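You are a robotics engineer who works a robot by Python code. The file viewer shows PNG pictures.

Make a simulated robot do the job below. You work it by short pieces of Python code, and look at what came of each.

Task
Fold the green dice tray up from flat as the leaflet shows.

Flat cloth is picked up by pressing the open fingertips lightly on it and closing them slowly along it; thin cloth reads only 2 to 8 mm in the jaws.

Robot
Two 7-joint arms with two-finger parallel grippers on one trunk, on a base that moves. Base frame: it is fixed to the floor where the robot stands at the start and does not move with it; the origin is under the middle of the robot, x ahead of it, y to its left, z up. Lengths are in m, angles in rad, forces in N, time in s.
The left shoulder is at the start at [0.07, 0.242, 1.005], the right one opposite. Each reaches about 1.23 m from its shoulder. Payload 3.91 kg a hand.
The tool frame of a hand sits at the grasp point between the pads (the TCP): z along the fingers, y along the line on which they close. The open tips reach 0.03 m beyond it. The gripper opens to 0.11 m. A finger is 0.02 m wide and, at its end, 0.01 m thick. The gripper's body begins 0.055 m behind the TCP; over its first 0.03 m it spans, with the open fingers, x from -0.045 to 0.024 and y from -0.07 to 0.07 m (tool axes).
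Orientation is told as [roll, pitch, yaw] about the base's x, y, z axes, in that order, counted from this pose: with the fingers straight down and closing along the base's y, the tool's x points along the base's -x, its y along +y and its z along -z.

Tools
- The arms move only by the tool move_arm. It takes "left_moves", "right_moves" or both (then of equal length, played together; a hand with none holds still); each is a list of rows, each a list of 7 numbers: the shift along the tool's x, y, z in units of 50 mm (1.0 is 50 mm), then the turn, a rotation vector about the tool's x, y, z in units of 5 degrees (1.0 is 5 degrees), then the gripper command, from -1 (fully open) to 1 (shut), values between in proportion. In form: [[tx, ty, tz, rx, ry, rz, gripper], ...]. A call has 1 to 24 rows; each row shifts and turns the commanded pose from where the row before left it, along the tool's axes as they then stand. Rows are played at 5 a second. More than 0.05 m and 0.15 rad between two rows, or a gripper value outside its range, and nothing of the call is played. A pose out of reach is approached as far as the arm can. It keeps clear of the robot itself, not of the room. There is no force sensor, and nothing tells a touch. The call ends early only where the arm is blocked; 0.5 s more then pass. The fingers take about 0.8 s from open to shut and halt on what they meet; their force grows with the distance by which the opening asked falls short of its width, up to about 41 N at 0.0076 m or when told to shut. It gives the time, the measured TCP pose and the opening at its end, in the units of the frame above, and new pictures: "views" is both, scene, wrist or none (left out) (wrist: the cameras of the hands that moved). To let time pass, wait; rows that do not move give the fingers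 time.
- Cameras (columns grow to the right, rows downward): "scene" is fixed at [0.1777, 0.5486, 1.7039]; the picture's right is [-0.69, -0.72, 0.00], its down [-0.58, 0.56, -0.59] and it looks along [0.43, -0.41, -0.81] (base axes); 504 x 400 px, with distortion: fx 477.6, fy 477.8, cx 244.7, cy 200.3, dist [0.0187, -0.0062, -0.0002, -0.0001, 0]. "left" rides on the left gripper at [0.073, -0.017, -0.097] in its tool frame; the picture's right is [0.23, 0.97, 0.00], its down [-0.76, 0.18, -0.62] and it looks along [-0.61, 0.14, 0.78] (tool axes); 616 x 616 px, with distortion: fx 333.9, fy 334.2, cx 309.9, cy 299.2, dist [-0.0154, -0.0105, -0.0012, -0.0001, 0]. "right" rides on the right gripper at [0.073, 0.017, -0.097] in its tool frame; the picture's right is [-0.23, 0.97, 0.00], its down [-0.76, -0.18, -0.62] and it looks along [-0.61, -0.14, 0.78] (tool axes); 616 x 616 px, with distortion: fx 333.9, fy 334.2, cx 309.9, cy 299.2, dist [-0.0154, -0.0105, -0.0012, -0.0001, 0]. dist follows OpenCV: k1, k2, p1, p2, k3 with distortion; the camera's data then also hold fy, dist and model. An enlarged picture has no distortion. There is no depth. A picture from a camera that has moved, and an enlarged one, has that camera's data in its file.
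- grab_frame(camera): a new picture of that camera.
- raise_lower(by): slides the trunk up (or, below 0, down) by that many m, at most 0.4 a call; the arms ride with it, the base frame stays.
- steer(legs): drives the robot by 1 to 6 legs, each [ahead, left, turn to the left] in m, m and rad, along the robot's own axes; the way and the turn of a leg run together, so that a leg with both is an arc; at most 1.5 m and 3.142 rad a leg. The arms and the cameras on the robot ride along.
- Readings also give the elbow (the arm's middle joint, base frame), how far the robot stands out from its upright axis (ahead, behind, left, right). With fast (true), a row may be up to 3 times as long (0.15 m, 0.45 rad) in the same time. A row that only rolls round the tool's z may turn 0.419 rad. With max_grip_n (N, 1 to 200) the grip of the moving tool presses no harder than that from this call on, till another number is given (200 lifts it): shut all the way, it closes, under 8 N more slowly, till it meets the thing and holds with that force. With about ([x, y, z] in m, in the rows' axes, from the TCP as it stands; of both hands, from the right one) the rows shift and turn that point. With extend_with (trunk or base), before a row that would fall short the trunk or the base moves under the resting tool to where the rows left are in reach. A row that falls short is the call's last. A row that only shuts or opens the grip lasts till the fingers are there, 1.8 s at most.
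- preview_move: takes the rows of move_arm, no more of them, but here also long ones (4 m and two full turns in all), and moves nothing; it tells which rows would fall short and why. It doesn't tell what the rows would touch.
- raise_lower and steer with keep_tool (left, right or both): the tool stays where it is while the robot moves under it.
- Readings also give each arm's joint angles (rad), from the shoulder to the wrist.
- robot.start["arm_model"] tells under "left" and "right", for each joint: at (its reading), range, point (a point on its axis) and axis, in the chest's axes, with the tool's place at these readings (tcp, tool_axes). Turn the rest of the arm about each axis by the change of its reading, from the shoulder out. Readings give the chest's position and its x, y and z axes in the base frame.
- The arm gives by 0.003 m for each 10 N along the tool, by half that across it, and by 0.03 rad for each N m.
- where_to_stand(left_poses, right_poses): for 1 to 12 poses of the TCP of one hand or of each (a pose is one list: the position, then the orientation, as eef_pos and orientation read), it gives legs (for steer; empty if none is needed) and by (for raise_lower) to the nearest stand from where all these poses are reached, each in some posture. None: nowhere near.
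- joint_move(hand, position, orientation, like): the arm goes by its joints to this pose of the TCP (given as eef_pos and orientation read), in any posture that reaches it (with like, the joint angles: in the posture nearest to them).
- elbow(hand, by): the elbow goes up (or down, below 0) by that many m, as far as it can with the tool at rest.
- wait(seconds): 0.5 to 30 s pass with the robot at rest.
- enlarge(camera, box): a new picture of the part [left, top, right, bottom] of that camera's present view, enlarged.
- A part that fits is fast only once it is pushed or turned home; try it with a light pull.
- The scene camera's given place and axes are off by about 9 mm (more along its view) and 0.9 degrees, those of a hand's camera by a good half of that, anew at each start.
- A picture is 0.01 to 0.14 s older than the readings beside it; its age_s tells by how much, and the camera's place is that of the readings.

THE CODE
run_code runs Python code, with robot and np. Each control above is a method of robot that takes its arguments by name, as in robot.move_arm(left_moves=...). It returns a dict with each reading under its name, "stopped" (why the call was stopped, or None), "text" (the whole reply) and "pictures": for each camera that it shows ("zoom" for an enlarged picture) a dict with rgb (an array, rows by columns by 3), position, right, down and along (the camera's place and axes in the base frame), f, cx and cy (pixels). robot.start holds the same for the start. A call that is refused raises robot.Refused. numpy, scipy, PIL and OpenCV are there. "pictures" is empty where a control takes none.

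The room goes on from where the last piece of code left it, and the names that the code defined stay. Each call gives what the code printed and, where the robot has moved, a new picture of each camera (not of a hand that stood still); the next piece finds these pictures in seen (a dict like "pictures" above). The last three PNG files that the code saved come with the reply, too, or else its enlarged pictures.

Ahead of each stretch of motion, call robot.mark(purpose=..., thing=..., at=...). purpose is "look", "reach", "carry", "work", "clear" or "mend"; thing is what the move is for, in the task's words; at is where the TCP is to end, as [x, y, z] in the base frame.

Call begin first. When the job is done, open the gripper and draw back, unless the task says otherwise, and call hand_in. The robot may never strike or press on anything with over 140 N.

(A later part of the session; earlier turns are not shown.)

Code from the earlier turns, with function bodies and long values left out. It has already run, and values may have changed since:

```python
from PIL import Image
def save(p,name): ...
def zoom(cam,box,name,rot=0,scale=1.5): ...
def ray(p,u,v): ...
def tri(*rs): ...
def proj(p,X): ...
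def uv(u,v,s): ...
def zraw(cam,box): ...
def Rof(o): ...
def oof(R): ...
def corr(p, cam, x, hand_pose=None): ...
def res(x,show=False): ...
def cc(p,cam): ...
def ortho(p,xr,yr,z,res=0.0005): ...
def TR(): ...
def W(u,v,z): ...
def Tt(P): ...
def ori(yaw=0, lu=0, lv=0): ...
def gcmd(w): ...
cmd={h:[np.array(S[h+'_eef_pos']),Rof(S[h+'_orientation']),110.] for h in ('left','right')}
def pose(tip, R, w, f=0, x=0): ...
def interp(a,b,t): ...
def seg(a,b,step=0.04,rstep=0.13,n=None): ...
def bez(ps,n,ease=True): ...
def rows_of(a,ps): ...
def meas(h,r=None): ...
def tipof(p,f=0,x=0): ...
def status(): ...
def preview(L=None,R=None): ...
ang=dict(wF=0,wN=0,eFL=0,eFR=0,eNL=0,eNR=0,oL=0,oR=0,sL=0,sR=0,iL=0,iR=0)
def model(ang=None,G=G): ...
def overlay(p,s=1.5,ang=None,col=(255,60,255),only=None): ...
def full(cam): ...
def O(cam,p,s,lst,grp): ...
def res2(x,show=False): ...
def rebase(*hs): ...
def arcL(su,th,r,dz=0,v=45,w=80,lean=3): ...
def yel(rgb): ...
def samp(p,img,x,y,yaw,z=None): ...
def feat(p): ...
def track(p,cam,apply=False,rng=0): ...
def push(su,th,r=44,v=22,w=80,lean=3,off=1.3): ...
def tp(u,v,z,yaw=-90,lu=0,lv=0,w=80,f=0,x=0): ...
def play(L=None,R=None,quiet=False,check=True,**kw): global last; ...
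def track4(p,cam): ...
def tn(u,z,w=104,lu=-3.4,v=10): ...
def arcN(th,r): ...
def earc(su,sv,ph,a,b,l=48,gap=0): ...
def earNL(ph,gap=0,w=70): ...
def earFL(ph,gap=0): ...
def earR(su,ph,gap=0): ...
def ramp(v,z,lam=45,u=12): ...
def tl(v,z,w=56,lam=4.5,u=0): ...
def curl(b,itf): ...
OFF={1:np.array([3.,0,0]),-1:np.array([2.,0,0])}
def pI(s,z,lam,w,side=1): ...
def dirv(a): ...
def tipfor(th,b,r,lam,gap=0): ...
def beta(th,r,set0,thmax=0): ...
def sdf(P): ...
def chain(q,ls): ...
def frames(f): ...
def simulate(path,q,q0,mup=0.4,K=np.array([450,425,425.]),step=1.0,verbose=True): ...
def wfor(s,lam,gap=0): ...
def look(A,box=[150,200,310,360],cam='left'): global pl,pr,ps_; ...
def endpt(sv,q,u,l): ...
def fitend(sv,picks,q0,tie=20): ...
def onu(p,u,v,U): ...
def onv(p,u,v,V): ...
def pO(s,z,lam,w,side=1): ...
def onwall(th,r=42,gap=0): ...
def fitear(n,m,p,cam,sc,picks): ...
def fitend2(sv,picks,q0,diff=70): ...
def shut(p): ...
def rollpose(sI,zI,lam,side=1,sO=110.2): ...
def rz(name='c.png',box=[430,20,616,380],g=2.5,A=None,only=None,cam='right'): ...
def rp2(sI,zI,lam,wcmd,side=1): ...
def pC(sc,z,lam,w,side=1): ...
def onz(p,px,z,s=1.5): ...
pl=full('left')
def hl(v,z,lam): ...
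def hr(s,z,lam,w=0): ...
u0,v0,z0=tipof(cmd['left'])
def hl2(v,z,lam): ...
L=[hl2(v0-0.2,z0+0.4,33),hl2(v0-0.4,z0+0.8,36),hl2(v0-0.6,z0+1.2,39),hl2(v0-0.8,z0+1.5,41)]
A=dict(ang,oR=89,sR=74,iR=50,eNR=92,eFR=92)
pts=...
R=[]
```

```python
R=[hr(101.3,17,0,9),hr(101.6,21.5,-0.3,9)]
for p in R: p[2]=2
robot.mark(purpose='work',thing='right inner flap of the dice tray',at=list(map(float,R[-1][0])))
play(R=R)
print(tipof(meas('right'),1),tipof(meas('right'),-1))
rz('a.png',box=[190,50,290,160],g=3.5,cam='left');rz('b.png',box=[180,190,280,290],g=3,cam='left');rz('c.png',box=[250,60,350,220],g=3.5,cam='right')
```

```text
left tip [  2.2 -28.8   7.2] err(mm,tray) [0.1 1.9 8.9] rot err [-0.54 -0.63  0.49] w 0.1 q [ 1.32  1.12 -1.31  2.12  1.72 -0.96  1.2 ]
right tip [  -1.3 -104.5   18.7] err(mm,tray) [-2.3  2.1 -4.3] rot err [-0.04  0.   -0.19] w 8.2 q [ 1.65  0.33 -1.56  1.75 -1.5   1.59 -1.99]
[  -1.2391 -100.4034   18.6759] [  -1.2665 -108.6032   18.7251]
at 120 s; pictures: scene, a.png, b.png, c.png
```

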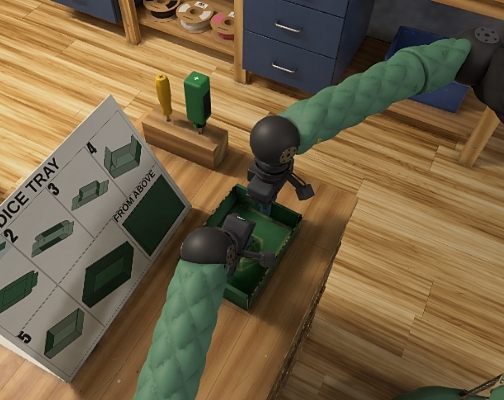

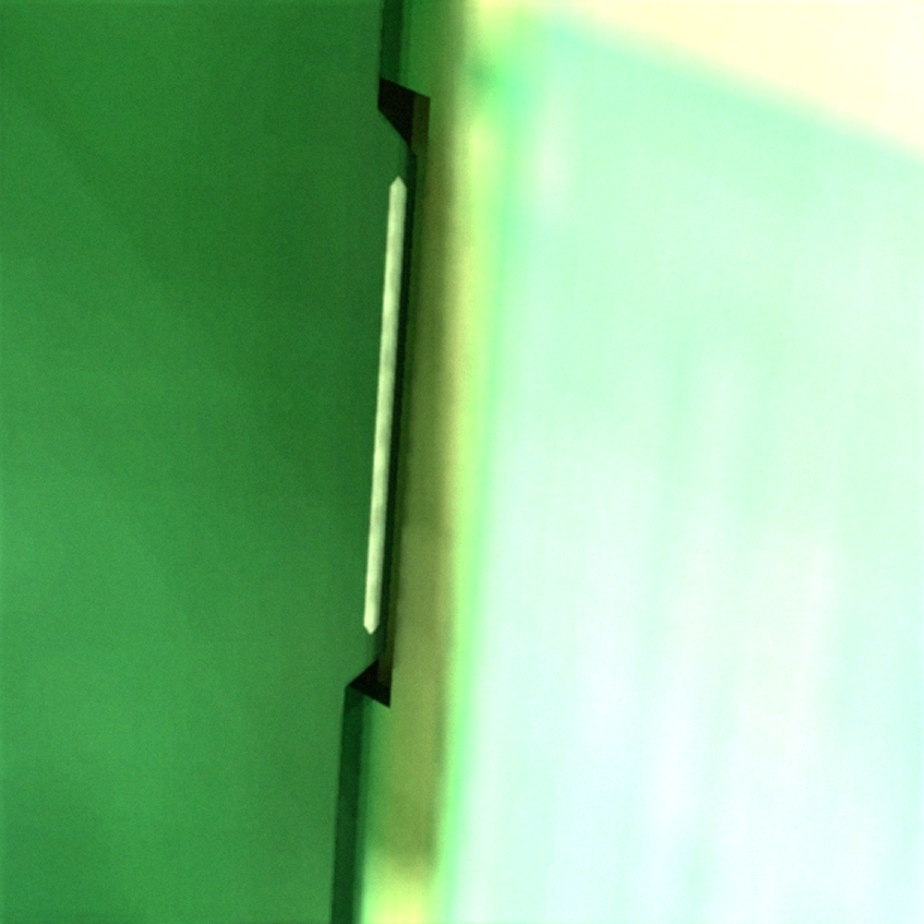

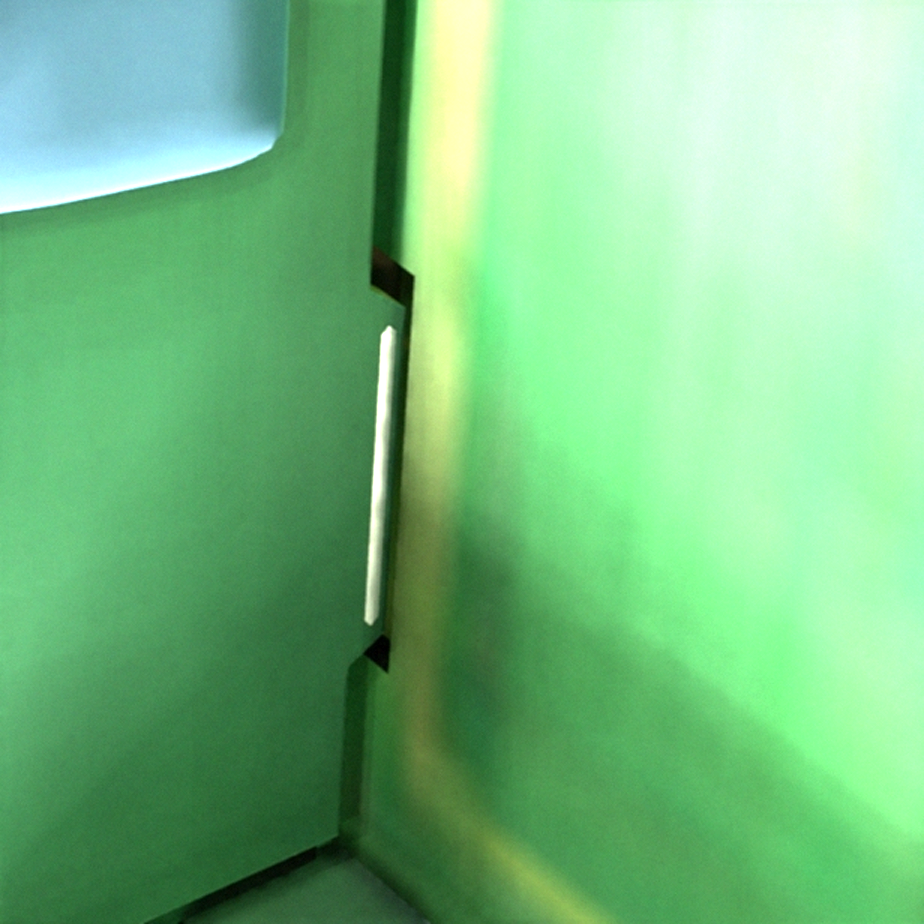

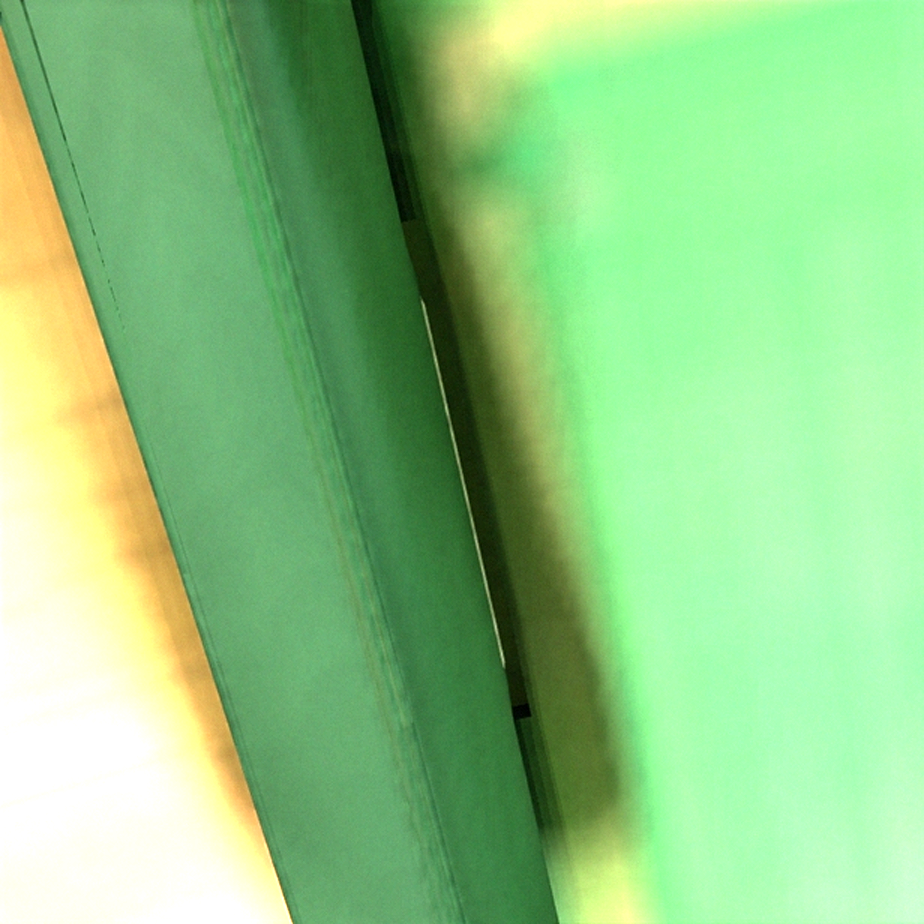

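```python
R=[hr(101.4,17,-0.3,9),hr(101.3,15.5,-0.5,9),hr(101.3,15.5,-0.5,9),hr(101.3,15.5,-0.5,9)]
for p,w in zip(R,(2,6.8,6.8,10.4)): p[2]=w
robot.mark(purpose='work',thing='right inner flap of the dice tray',at=list(map(float,R[-1][0])))
play(R=R)
rz('a.png',box=[190,50,290,160],g=3.5,cam='left');rz('b.png',box=[180,190,280,290],g=3,cam='left');rz('c.png',box=[250,60,350,220],g=3.5,cam='right')
```

```text
left tip [  2.2 -28.9   7.4] err(mm,tray) [0.1 1.8 9.1] rot err [-0.54 -0.75  0.49] w 0.1 q [ 1.32  1.12 -1.31  2.12  1.72 -0.96  1.2 ]
right tip [  -0.4 -106.3   15.9] err(mm,tray) [-1.2  0.2 -1.1] rot err [-0.24  0.23 -0.19] w 10.4 q [ 1.65  0.32 -1.57  1.75 -1.5   1.6  -1.99]
at 121 s; pictures: scene, right, a.png, b.png, c.png
```

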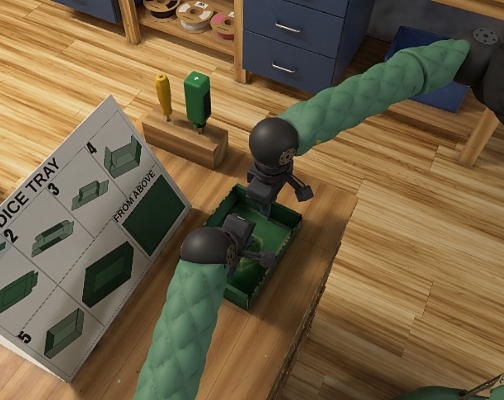

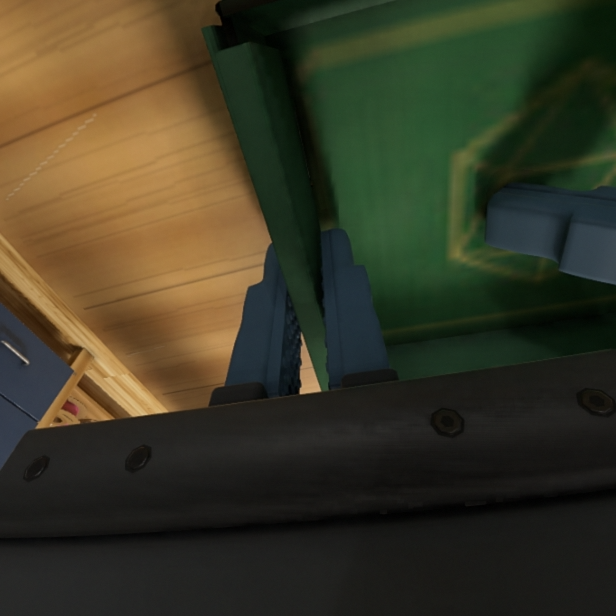

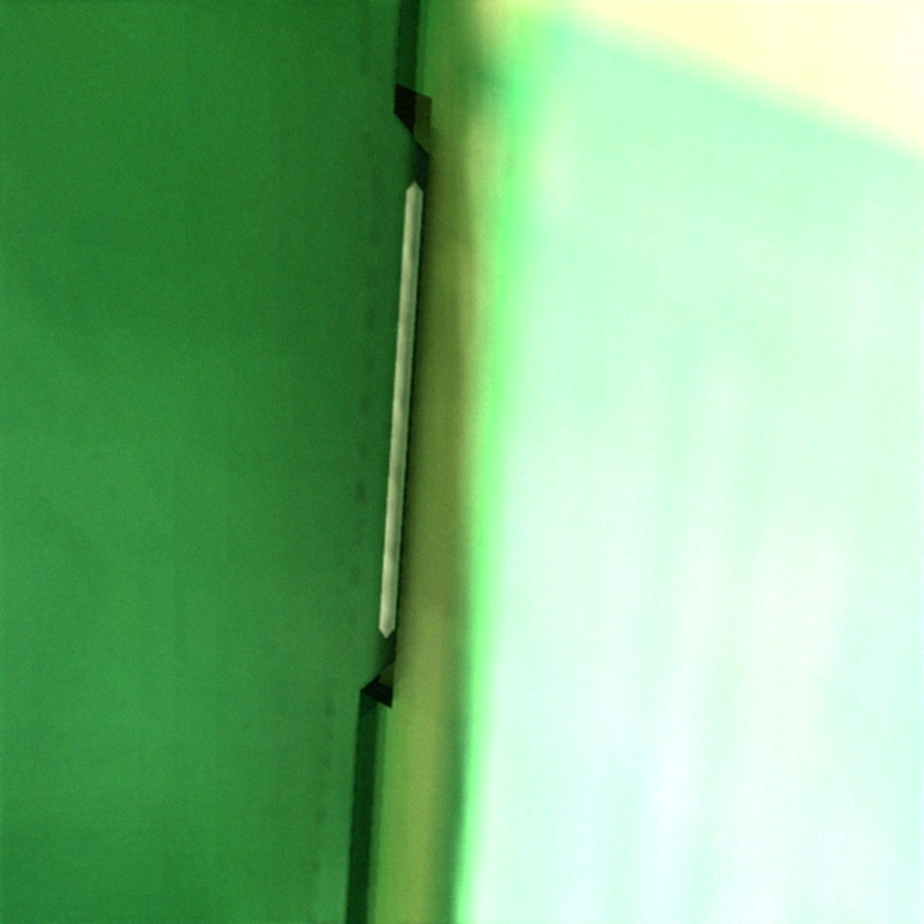

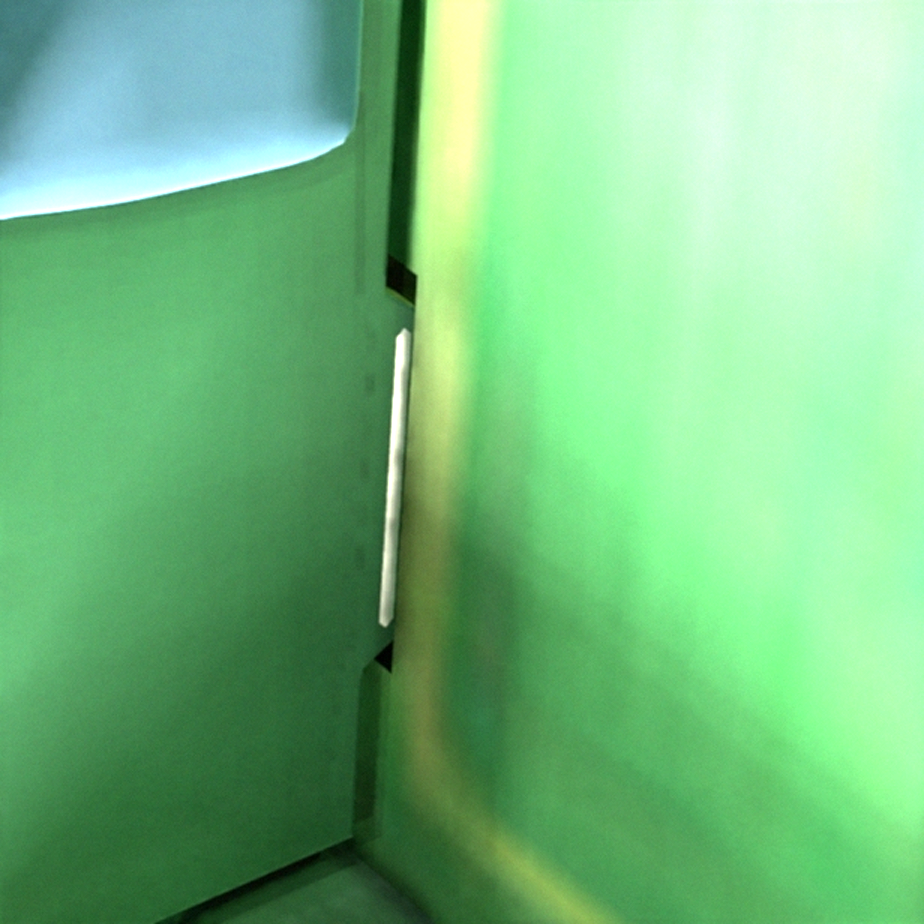

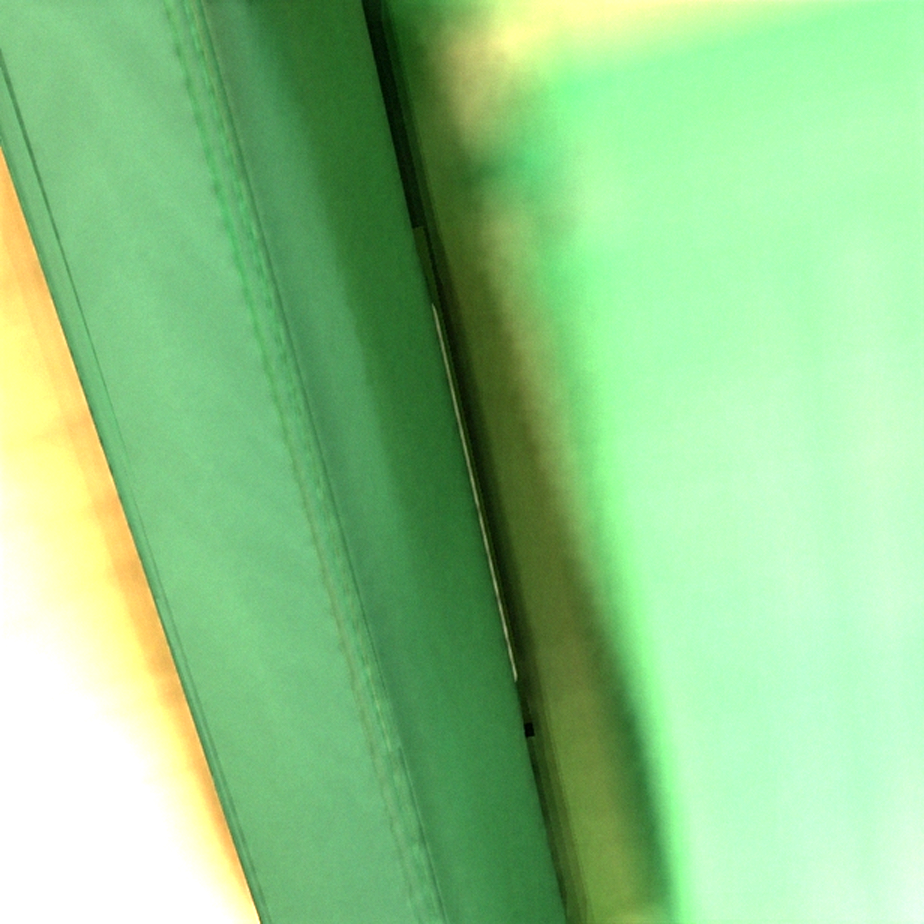

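```python
pa=cc(zraw('left',[190,50,290,160]),'left');pb=cc(zraw('left',[180,190,280,290]),'left');print(Tt(pa['position']))
def depth(pts):
    sl=np.array([onz(p,px,3) for p,px in pts[:4]]);print('slot',sl.mean(0).round(2))
    for z in (3,4,5,6): print(z,(np.array([onz(p,px,z) for p,px in pts[4:]]).mean(0)-sl.mean(0)).round(2))
print('now');depth([(pa,(431,98)),(pa,(392,707)),(pb,(417,275)),(pb,(392,673)),(pa,(394,111)),(pa,(360,692)),(pb,(386,289)),(pb,(360,668))])
print('before');depth([(pa,(430,98)),(pa,(390,707)),(pb,(414,275)),(pb,(389,672)),(pa,(378,106)),(pa,(345,688)),(pb,(370,285)),(pb,(345,664))])
rz('a.png',box=[228,56,248,78],g=4,cam='left');rz('b.png',box=[222,122,242,144],g=4,cam='left');rz('c.png',box=[290,85,320,115],g=5,cam='right')
```

```text
[-74.2438  45.2382 122.4389]
now
slot [   1.4  -101.46    3.  ]
3 [ 1.43 -3.24  0.  ]
4 [ 0.79 -1.99  1.  ]
5 [ 0.14 -0.73  2.  ]
6 [-0.5   0.52  3.  ]
before
slot [   1.49 -101.69    3.  ]
3 [ 1.74 -4.6   0.  ]
4 [ 1.09 -3.33  1.  ]
5 [ 0.44 -2.06  2.  ]
6 [-0.21 -0.79  3.  ]
at 121 s; pictures: a.png, b.png, c.png
```

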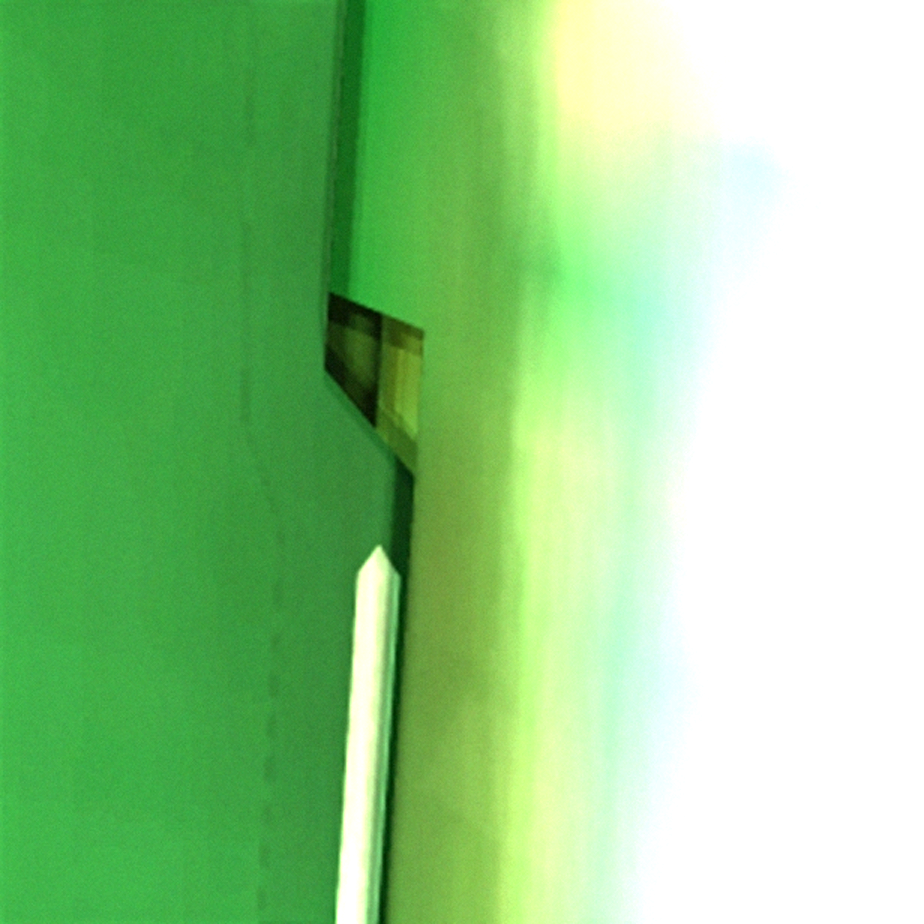

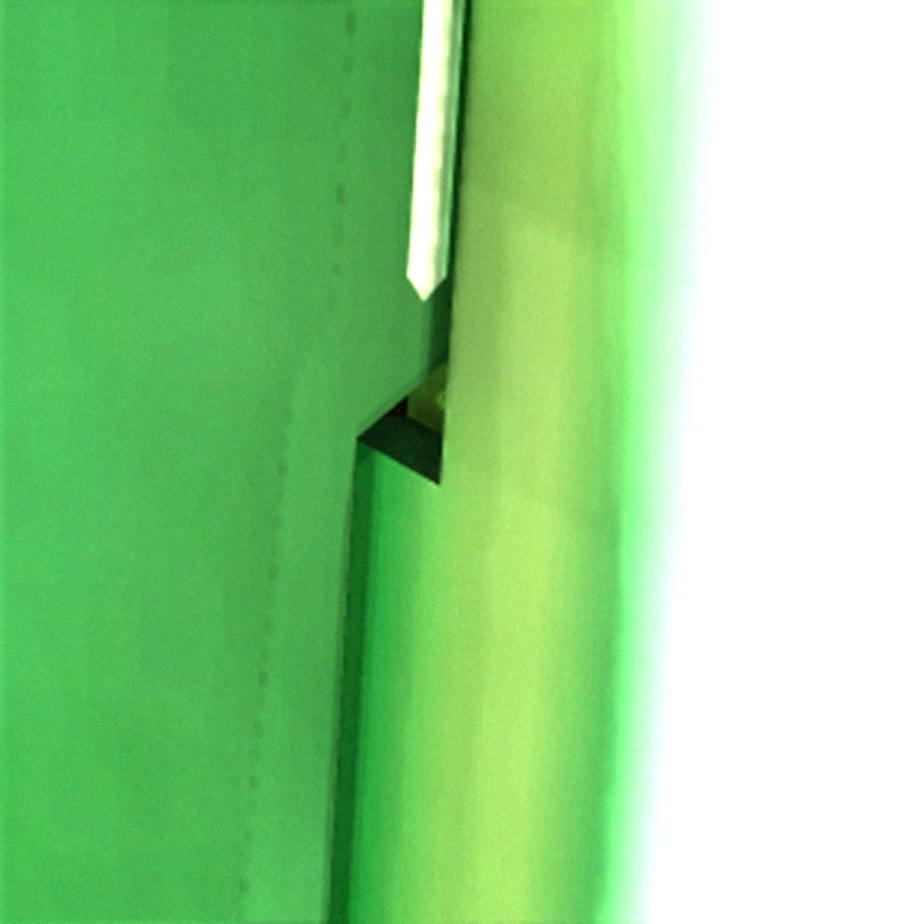

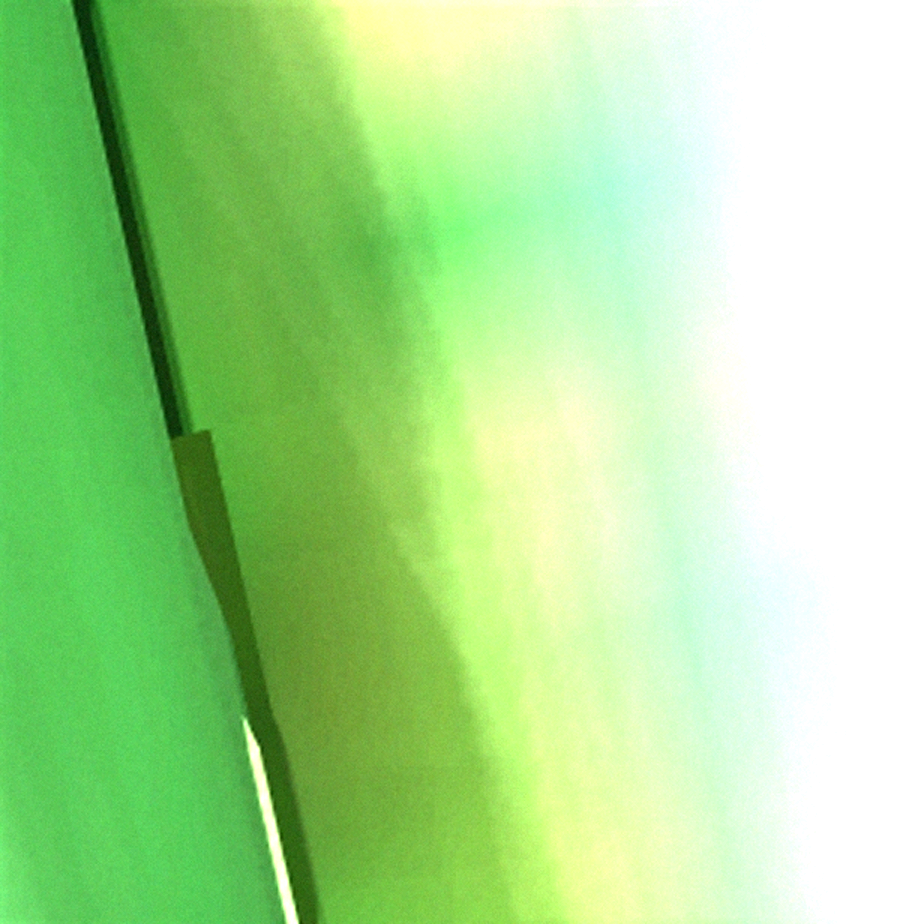

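```python
P0=cmd['right'][0].copy()
def rk(dv,dz,lam,w): return [P0+TR()@np.array([0,dv,dz])/1000,ori(0,lv=-lam),w]
R=[rk(0.8,0,-0.5,2),rk(1.2,-1.3,-3.5,2),rk(1.6,-2.6,-7,2),rk(2,-4,-10,2)]
robot.mark(purpose='work',thing='right inner flap of the dice tray',at=list(map(float,R[-1][0])))
play(R=R)
rz('a.png',box=[190,50,290,160],g=3.5,cam='left');rz('b.png',box=[180,190,280,290],g=3,cam='left');rz('c.png',box=[228,56,248,78],g=4,cam='left')
```

```text
left tip [  2.2 -28.9   7.5] err(mm,tray) [0.1 1.8 9.1] rot err [-0.59 -0.75  0.55] w 0.1 q [ 1.32  1.12 -1.31  2.12  1.72 -0.96  1.2 ]
right tip [  -1.  -107.9   14. ] err(mm,tray) [-1.9 -0.3  0.8] rot err [ 3.18  0.17 -0.14] w 12.2 q [ 1.68  0.29 -1.6   1.74 -1.52  1.66 -1.98]
at 122 s; pictures: scene, right, a.png, b.png, c.png
```

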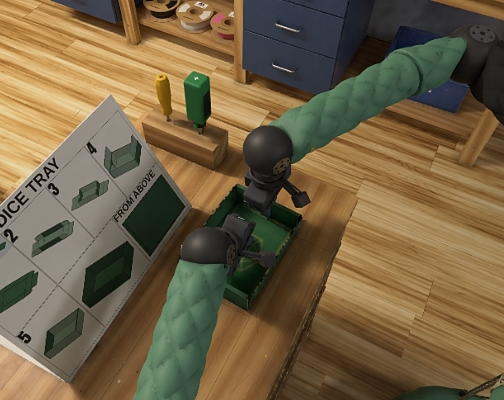

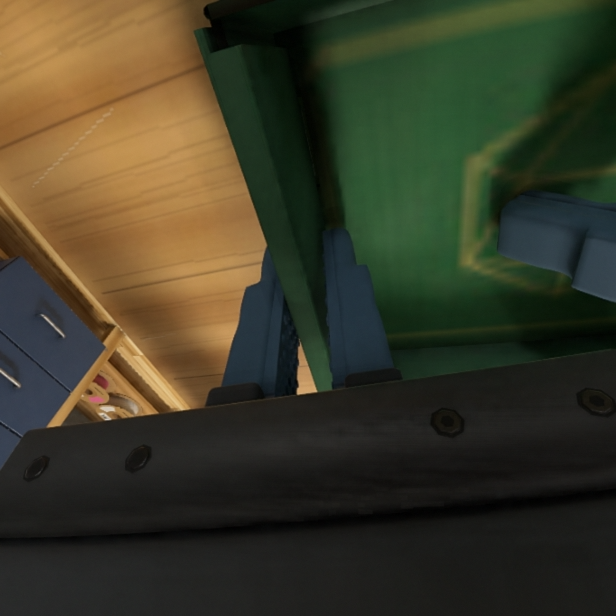

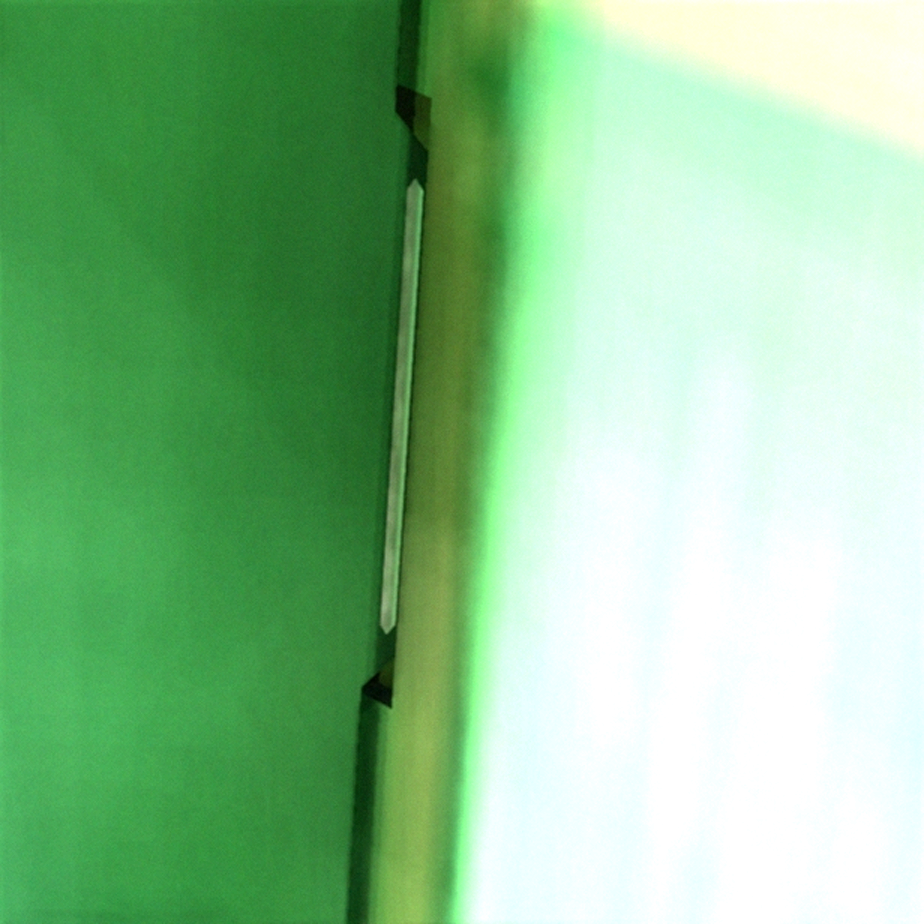

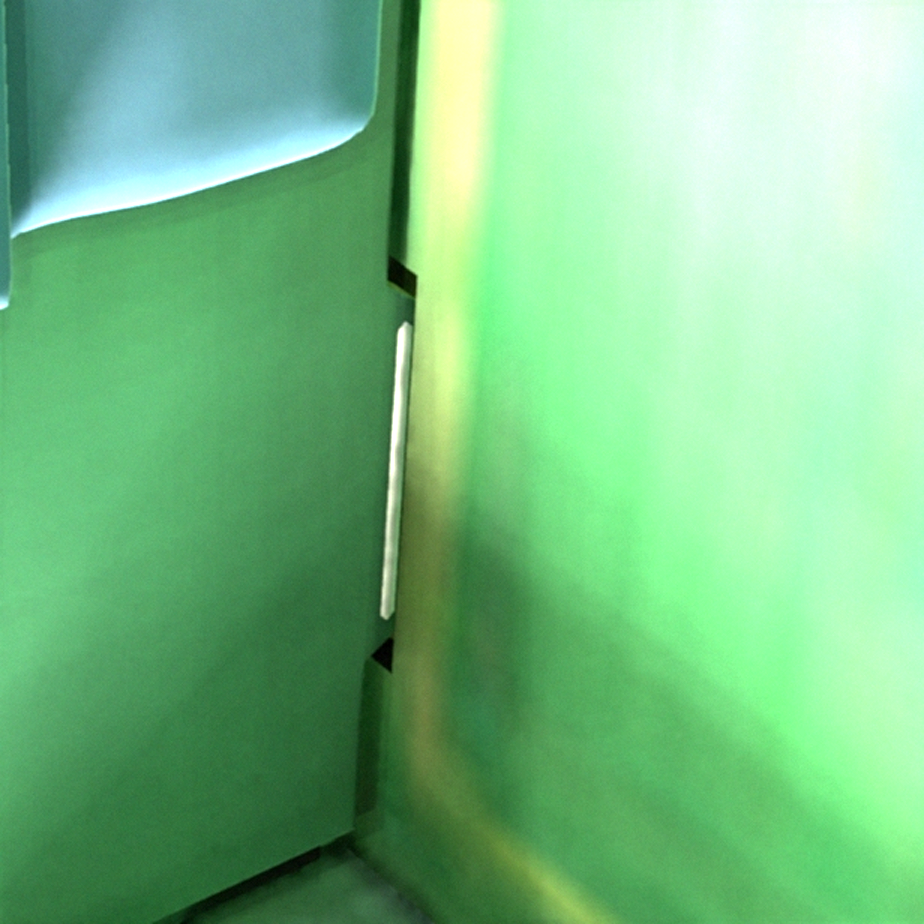

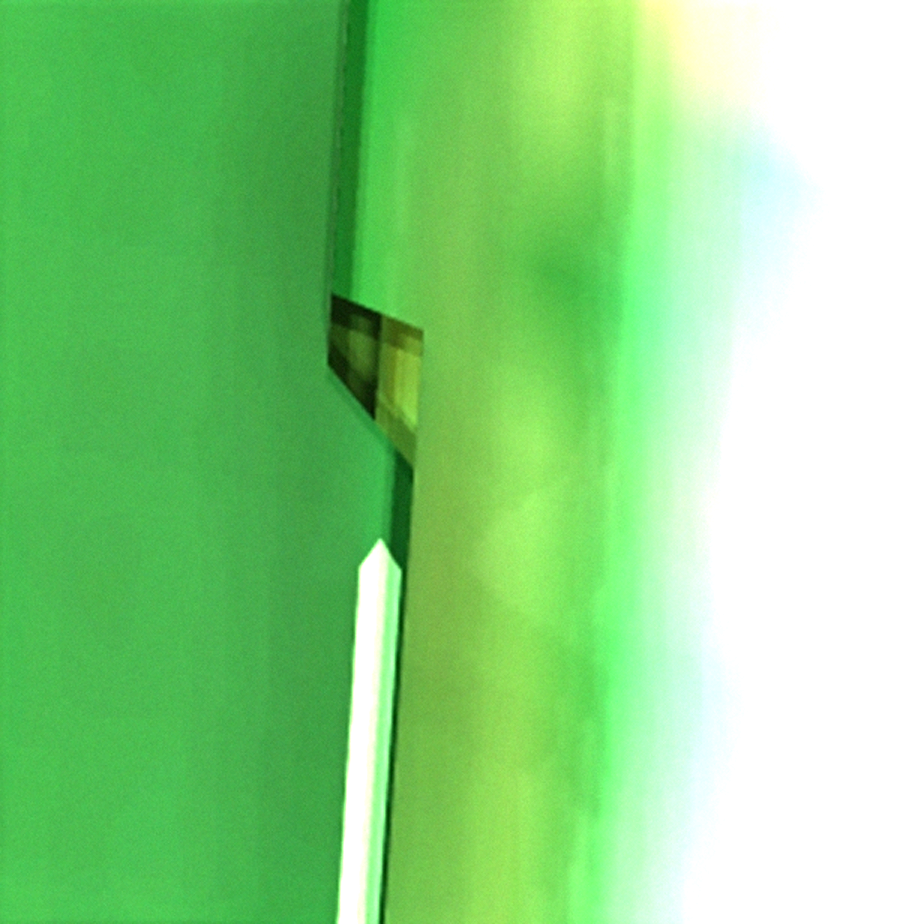

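```python
pa=cc(zraw('left',[190,50,290,160]),'left');pb=cc(zraw('left',[180,190,280,290]),'left')
depth([(pa,(431,98)),(pa,(392,707)),(pb,(417,275)),(pb,(392,673)),(pa,(395,110)),(pa,(362,688)),(pb,(387,281)),(pb,(363,661))])
Image.fromarray(np.clip(full('left')['rgb']*1.5,0,255).astype('u1')).resize((924,924)).save('a.png')
```

```text
slot [   1.45 -101.53    3.  ]
3 [ 0.99 -3.09  0.  ]
4 [ 0.35 -1.84  1.  ]
5 [-0.29 -0.59  2.  ]
6 [-0.94  0.67  3.  ]
at 122 s; pictures: a.png
```

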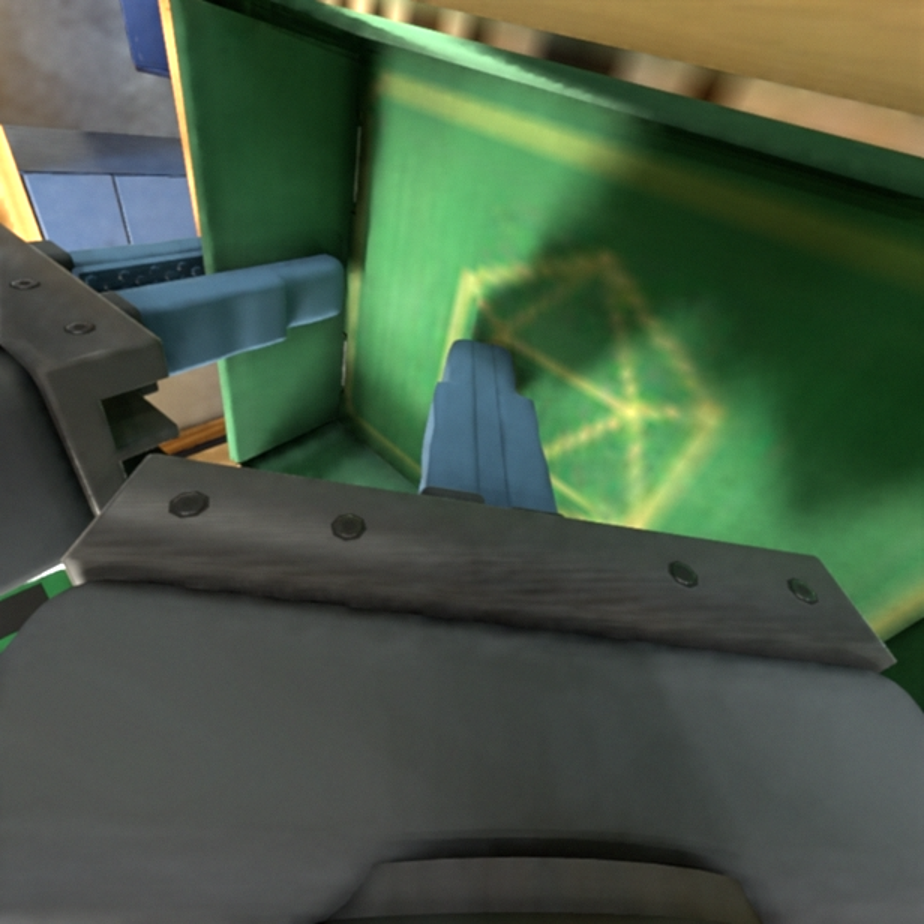

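```python
R=[rk(2.3,-6.5,-13,2),rk(2.3,-6.5,-13,2),rk(2.3,-6,-12.5,23),rk(1.6,-1,-6,23),rk(1.0,14,-1,20)]
robot.mark(purpose='work',thing='right inner flap of the dice tray',at=list(map(float,R[-1][0])))
play(R=R)
rz('a.png',box=[190,50,290,160],g=3.5,cam='left');rz('b.png',box=[180,190,280,290],g=3,cam='left');rz('c.png',box=[228,56,248,78],g=4,cam='left')
```

```text
left tip [  2.2 -28.9   7.4] err(mm,tray) [0.1 1.8 9. ] rot err [-0.59 -0.69  0.49] w 0.1 q [ 1.32  1.12 -1.31  2.12  1.72 -0.96  1.2 ]
right tip [  -1.9 -104.7   29.5] err(mm,tray) [-2.9  1.  -1.5] rot err [-0.2   0.06 -0.19] w 20.1 q [ 1.66  0.32 -1.56  1.75 -1.5   1.61 -1.99]
at 124 s; pictures: scene, right, a.png, b.png, c.png
```

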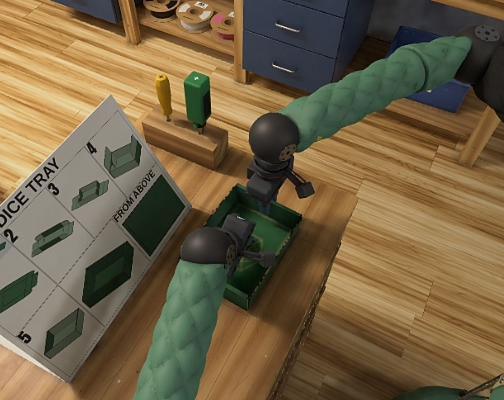

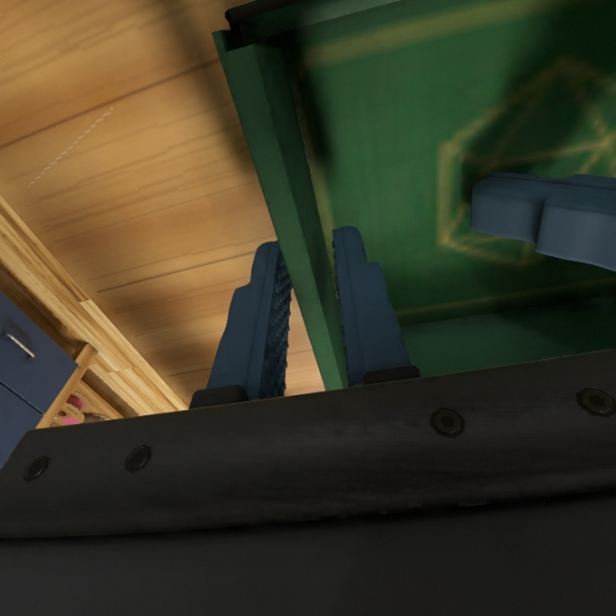

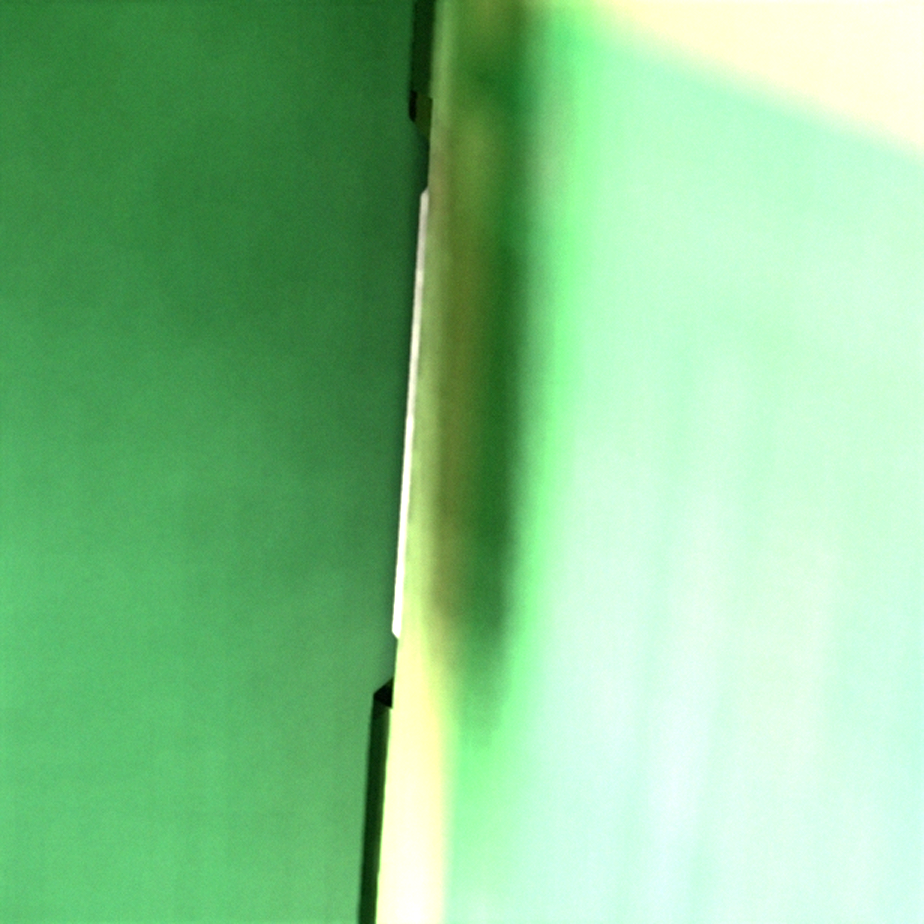

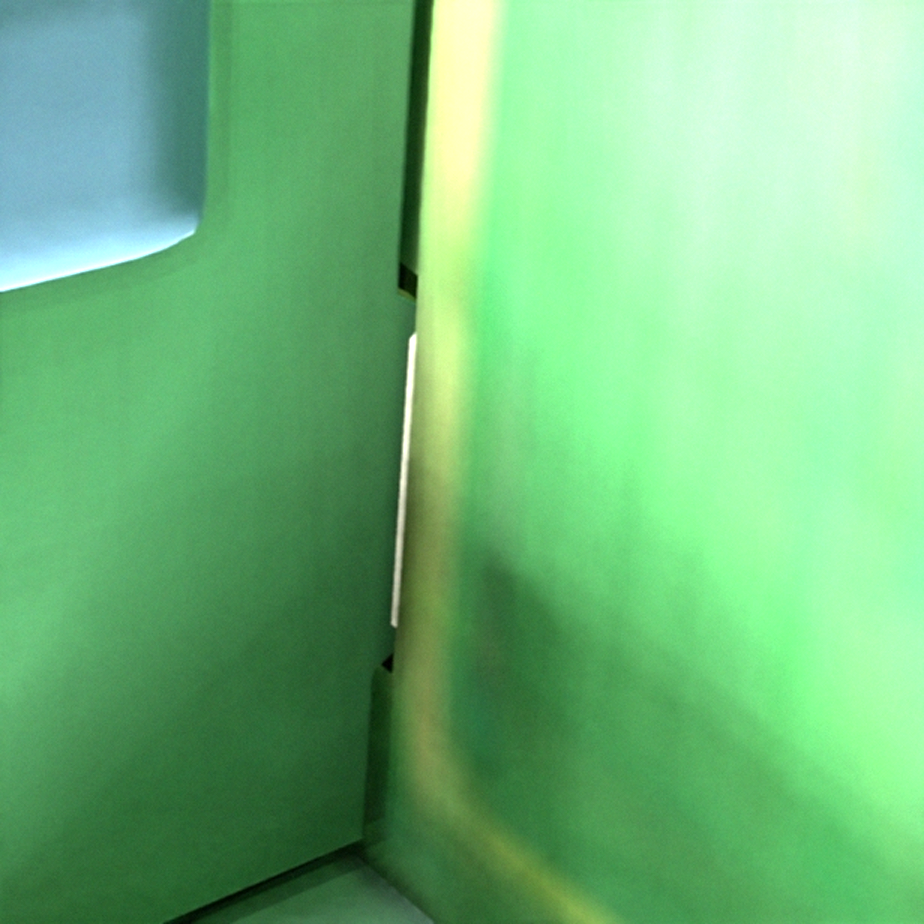

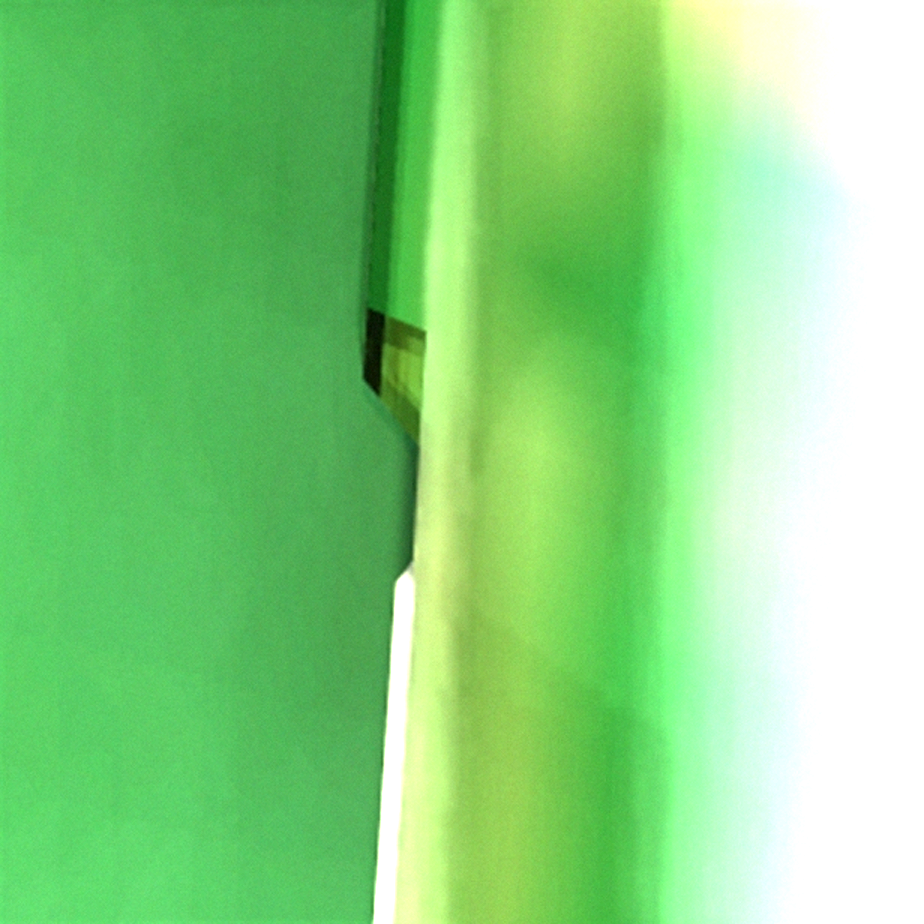

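```python
def hc(s,z,w): return tp(1.5,-s,z,yaw=0,w=w)
R=[hc(105.5,55,20),hc(105,68,20),hc(104.5,71,18),hc(104,69,0),hc(103.5,63,0),hc(103.5,57,0),hc(103.5,51.5,0)]
robot.mark(purpose='work',thing='rolled right end wall of the dice tray',at=list(map(float,R[-1][0])))
play(R=R)
rz('a.png',box=[190,50,290,160],g=3.5,cam='left');rz('b.png',box=[180,190,280,290],g=3,cam='left');rz('c.png',box=[228,56,248,78],g=4,cam='left')
```

```text
left tip [  2.  -29.    7.5] err(mm,tray) [-0.   1.7  9.1] rot err [-0.65 -0.75  0.38] w 0.1 q [ 1.32  1.12 -1.31  2.12  1.72 -0.96  1.2 ]
right tip [   1.  -102.5   57.1] err(mm,tray) [-0.5  1.1  5.6] rot err [-0.34 -0.    0.38] w 0.3 q [ 1.68  0.32 -1.54  1.74 -1.47  1.62 -2.  ]
at 126 s; pictures: scene, right, a.png, b.png, c.png
```

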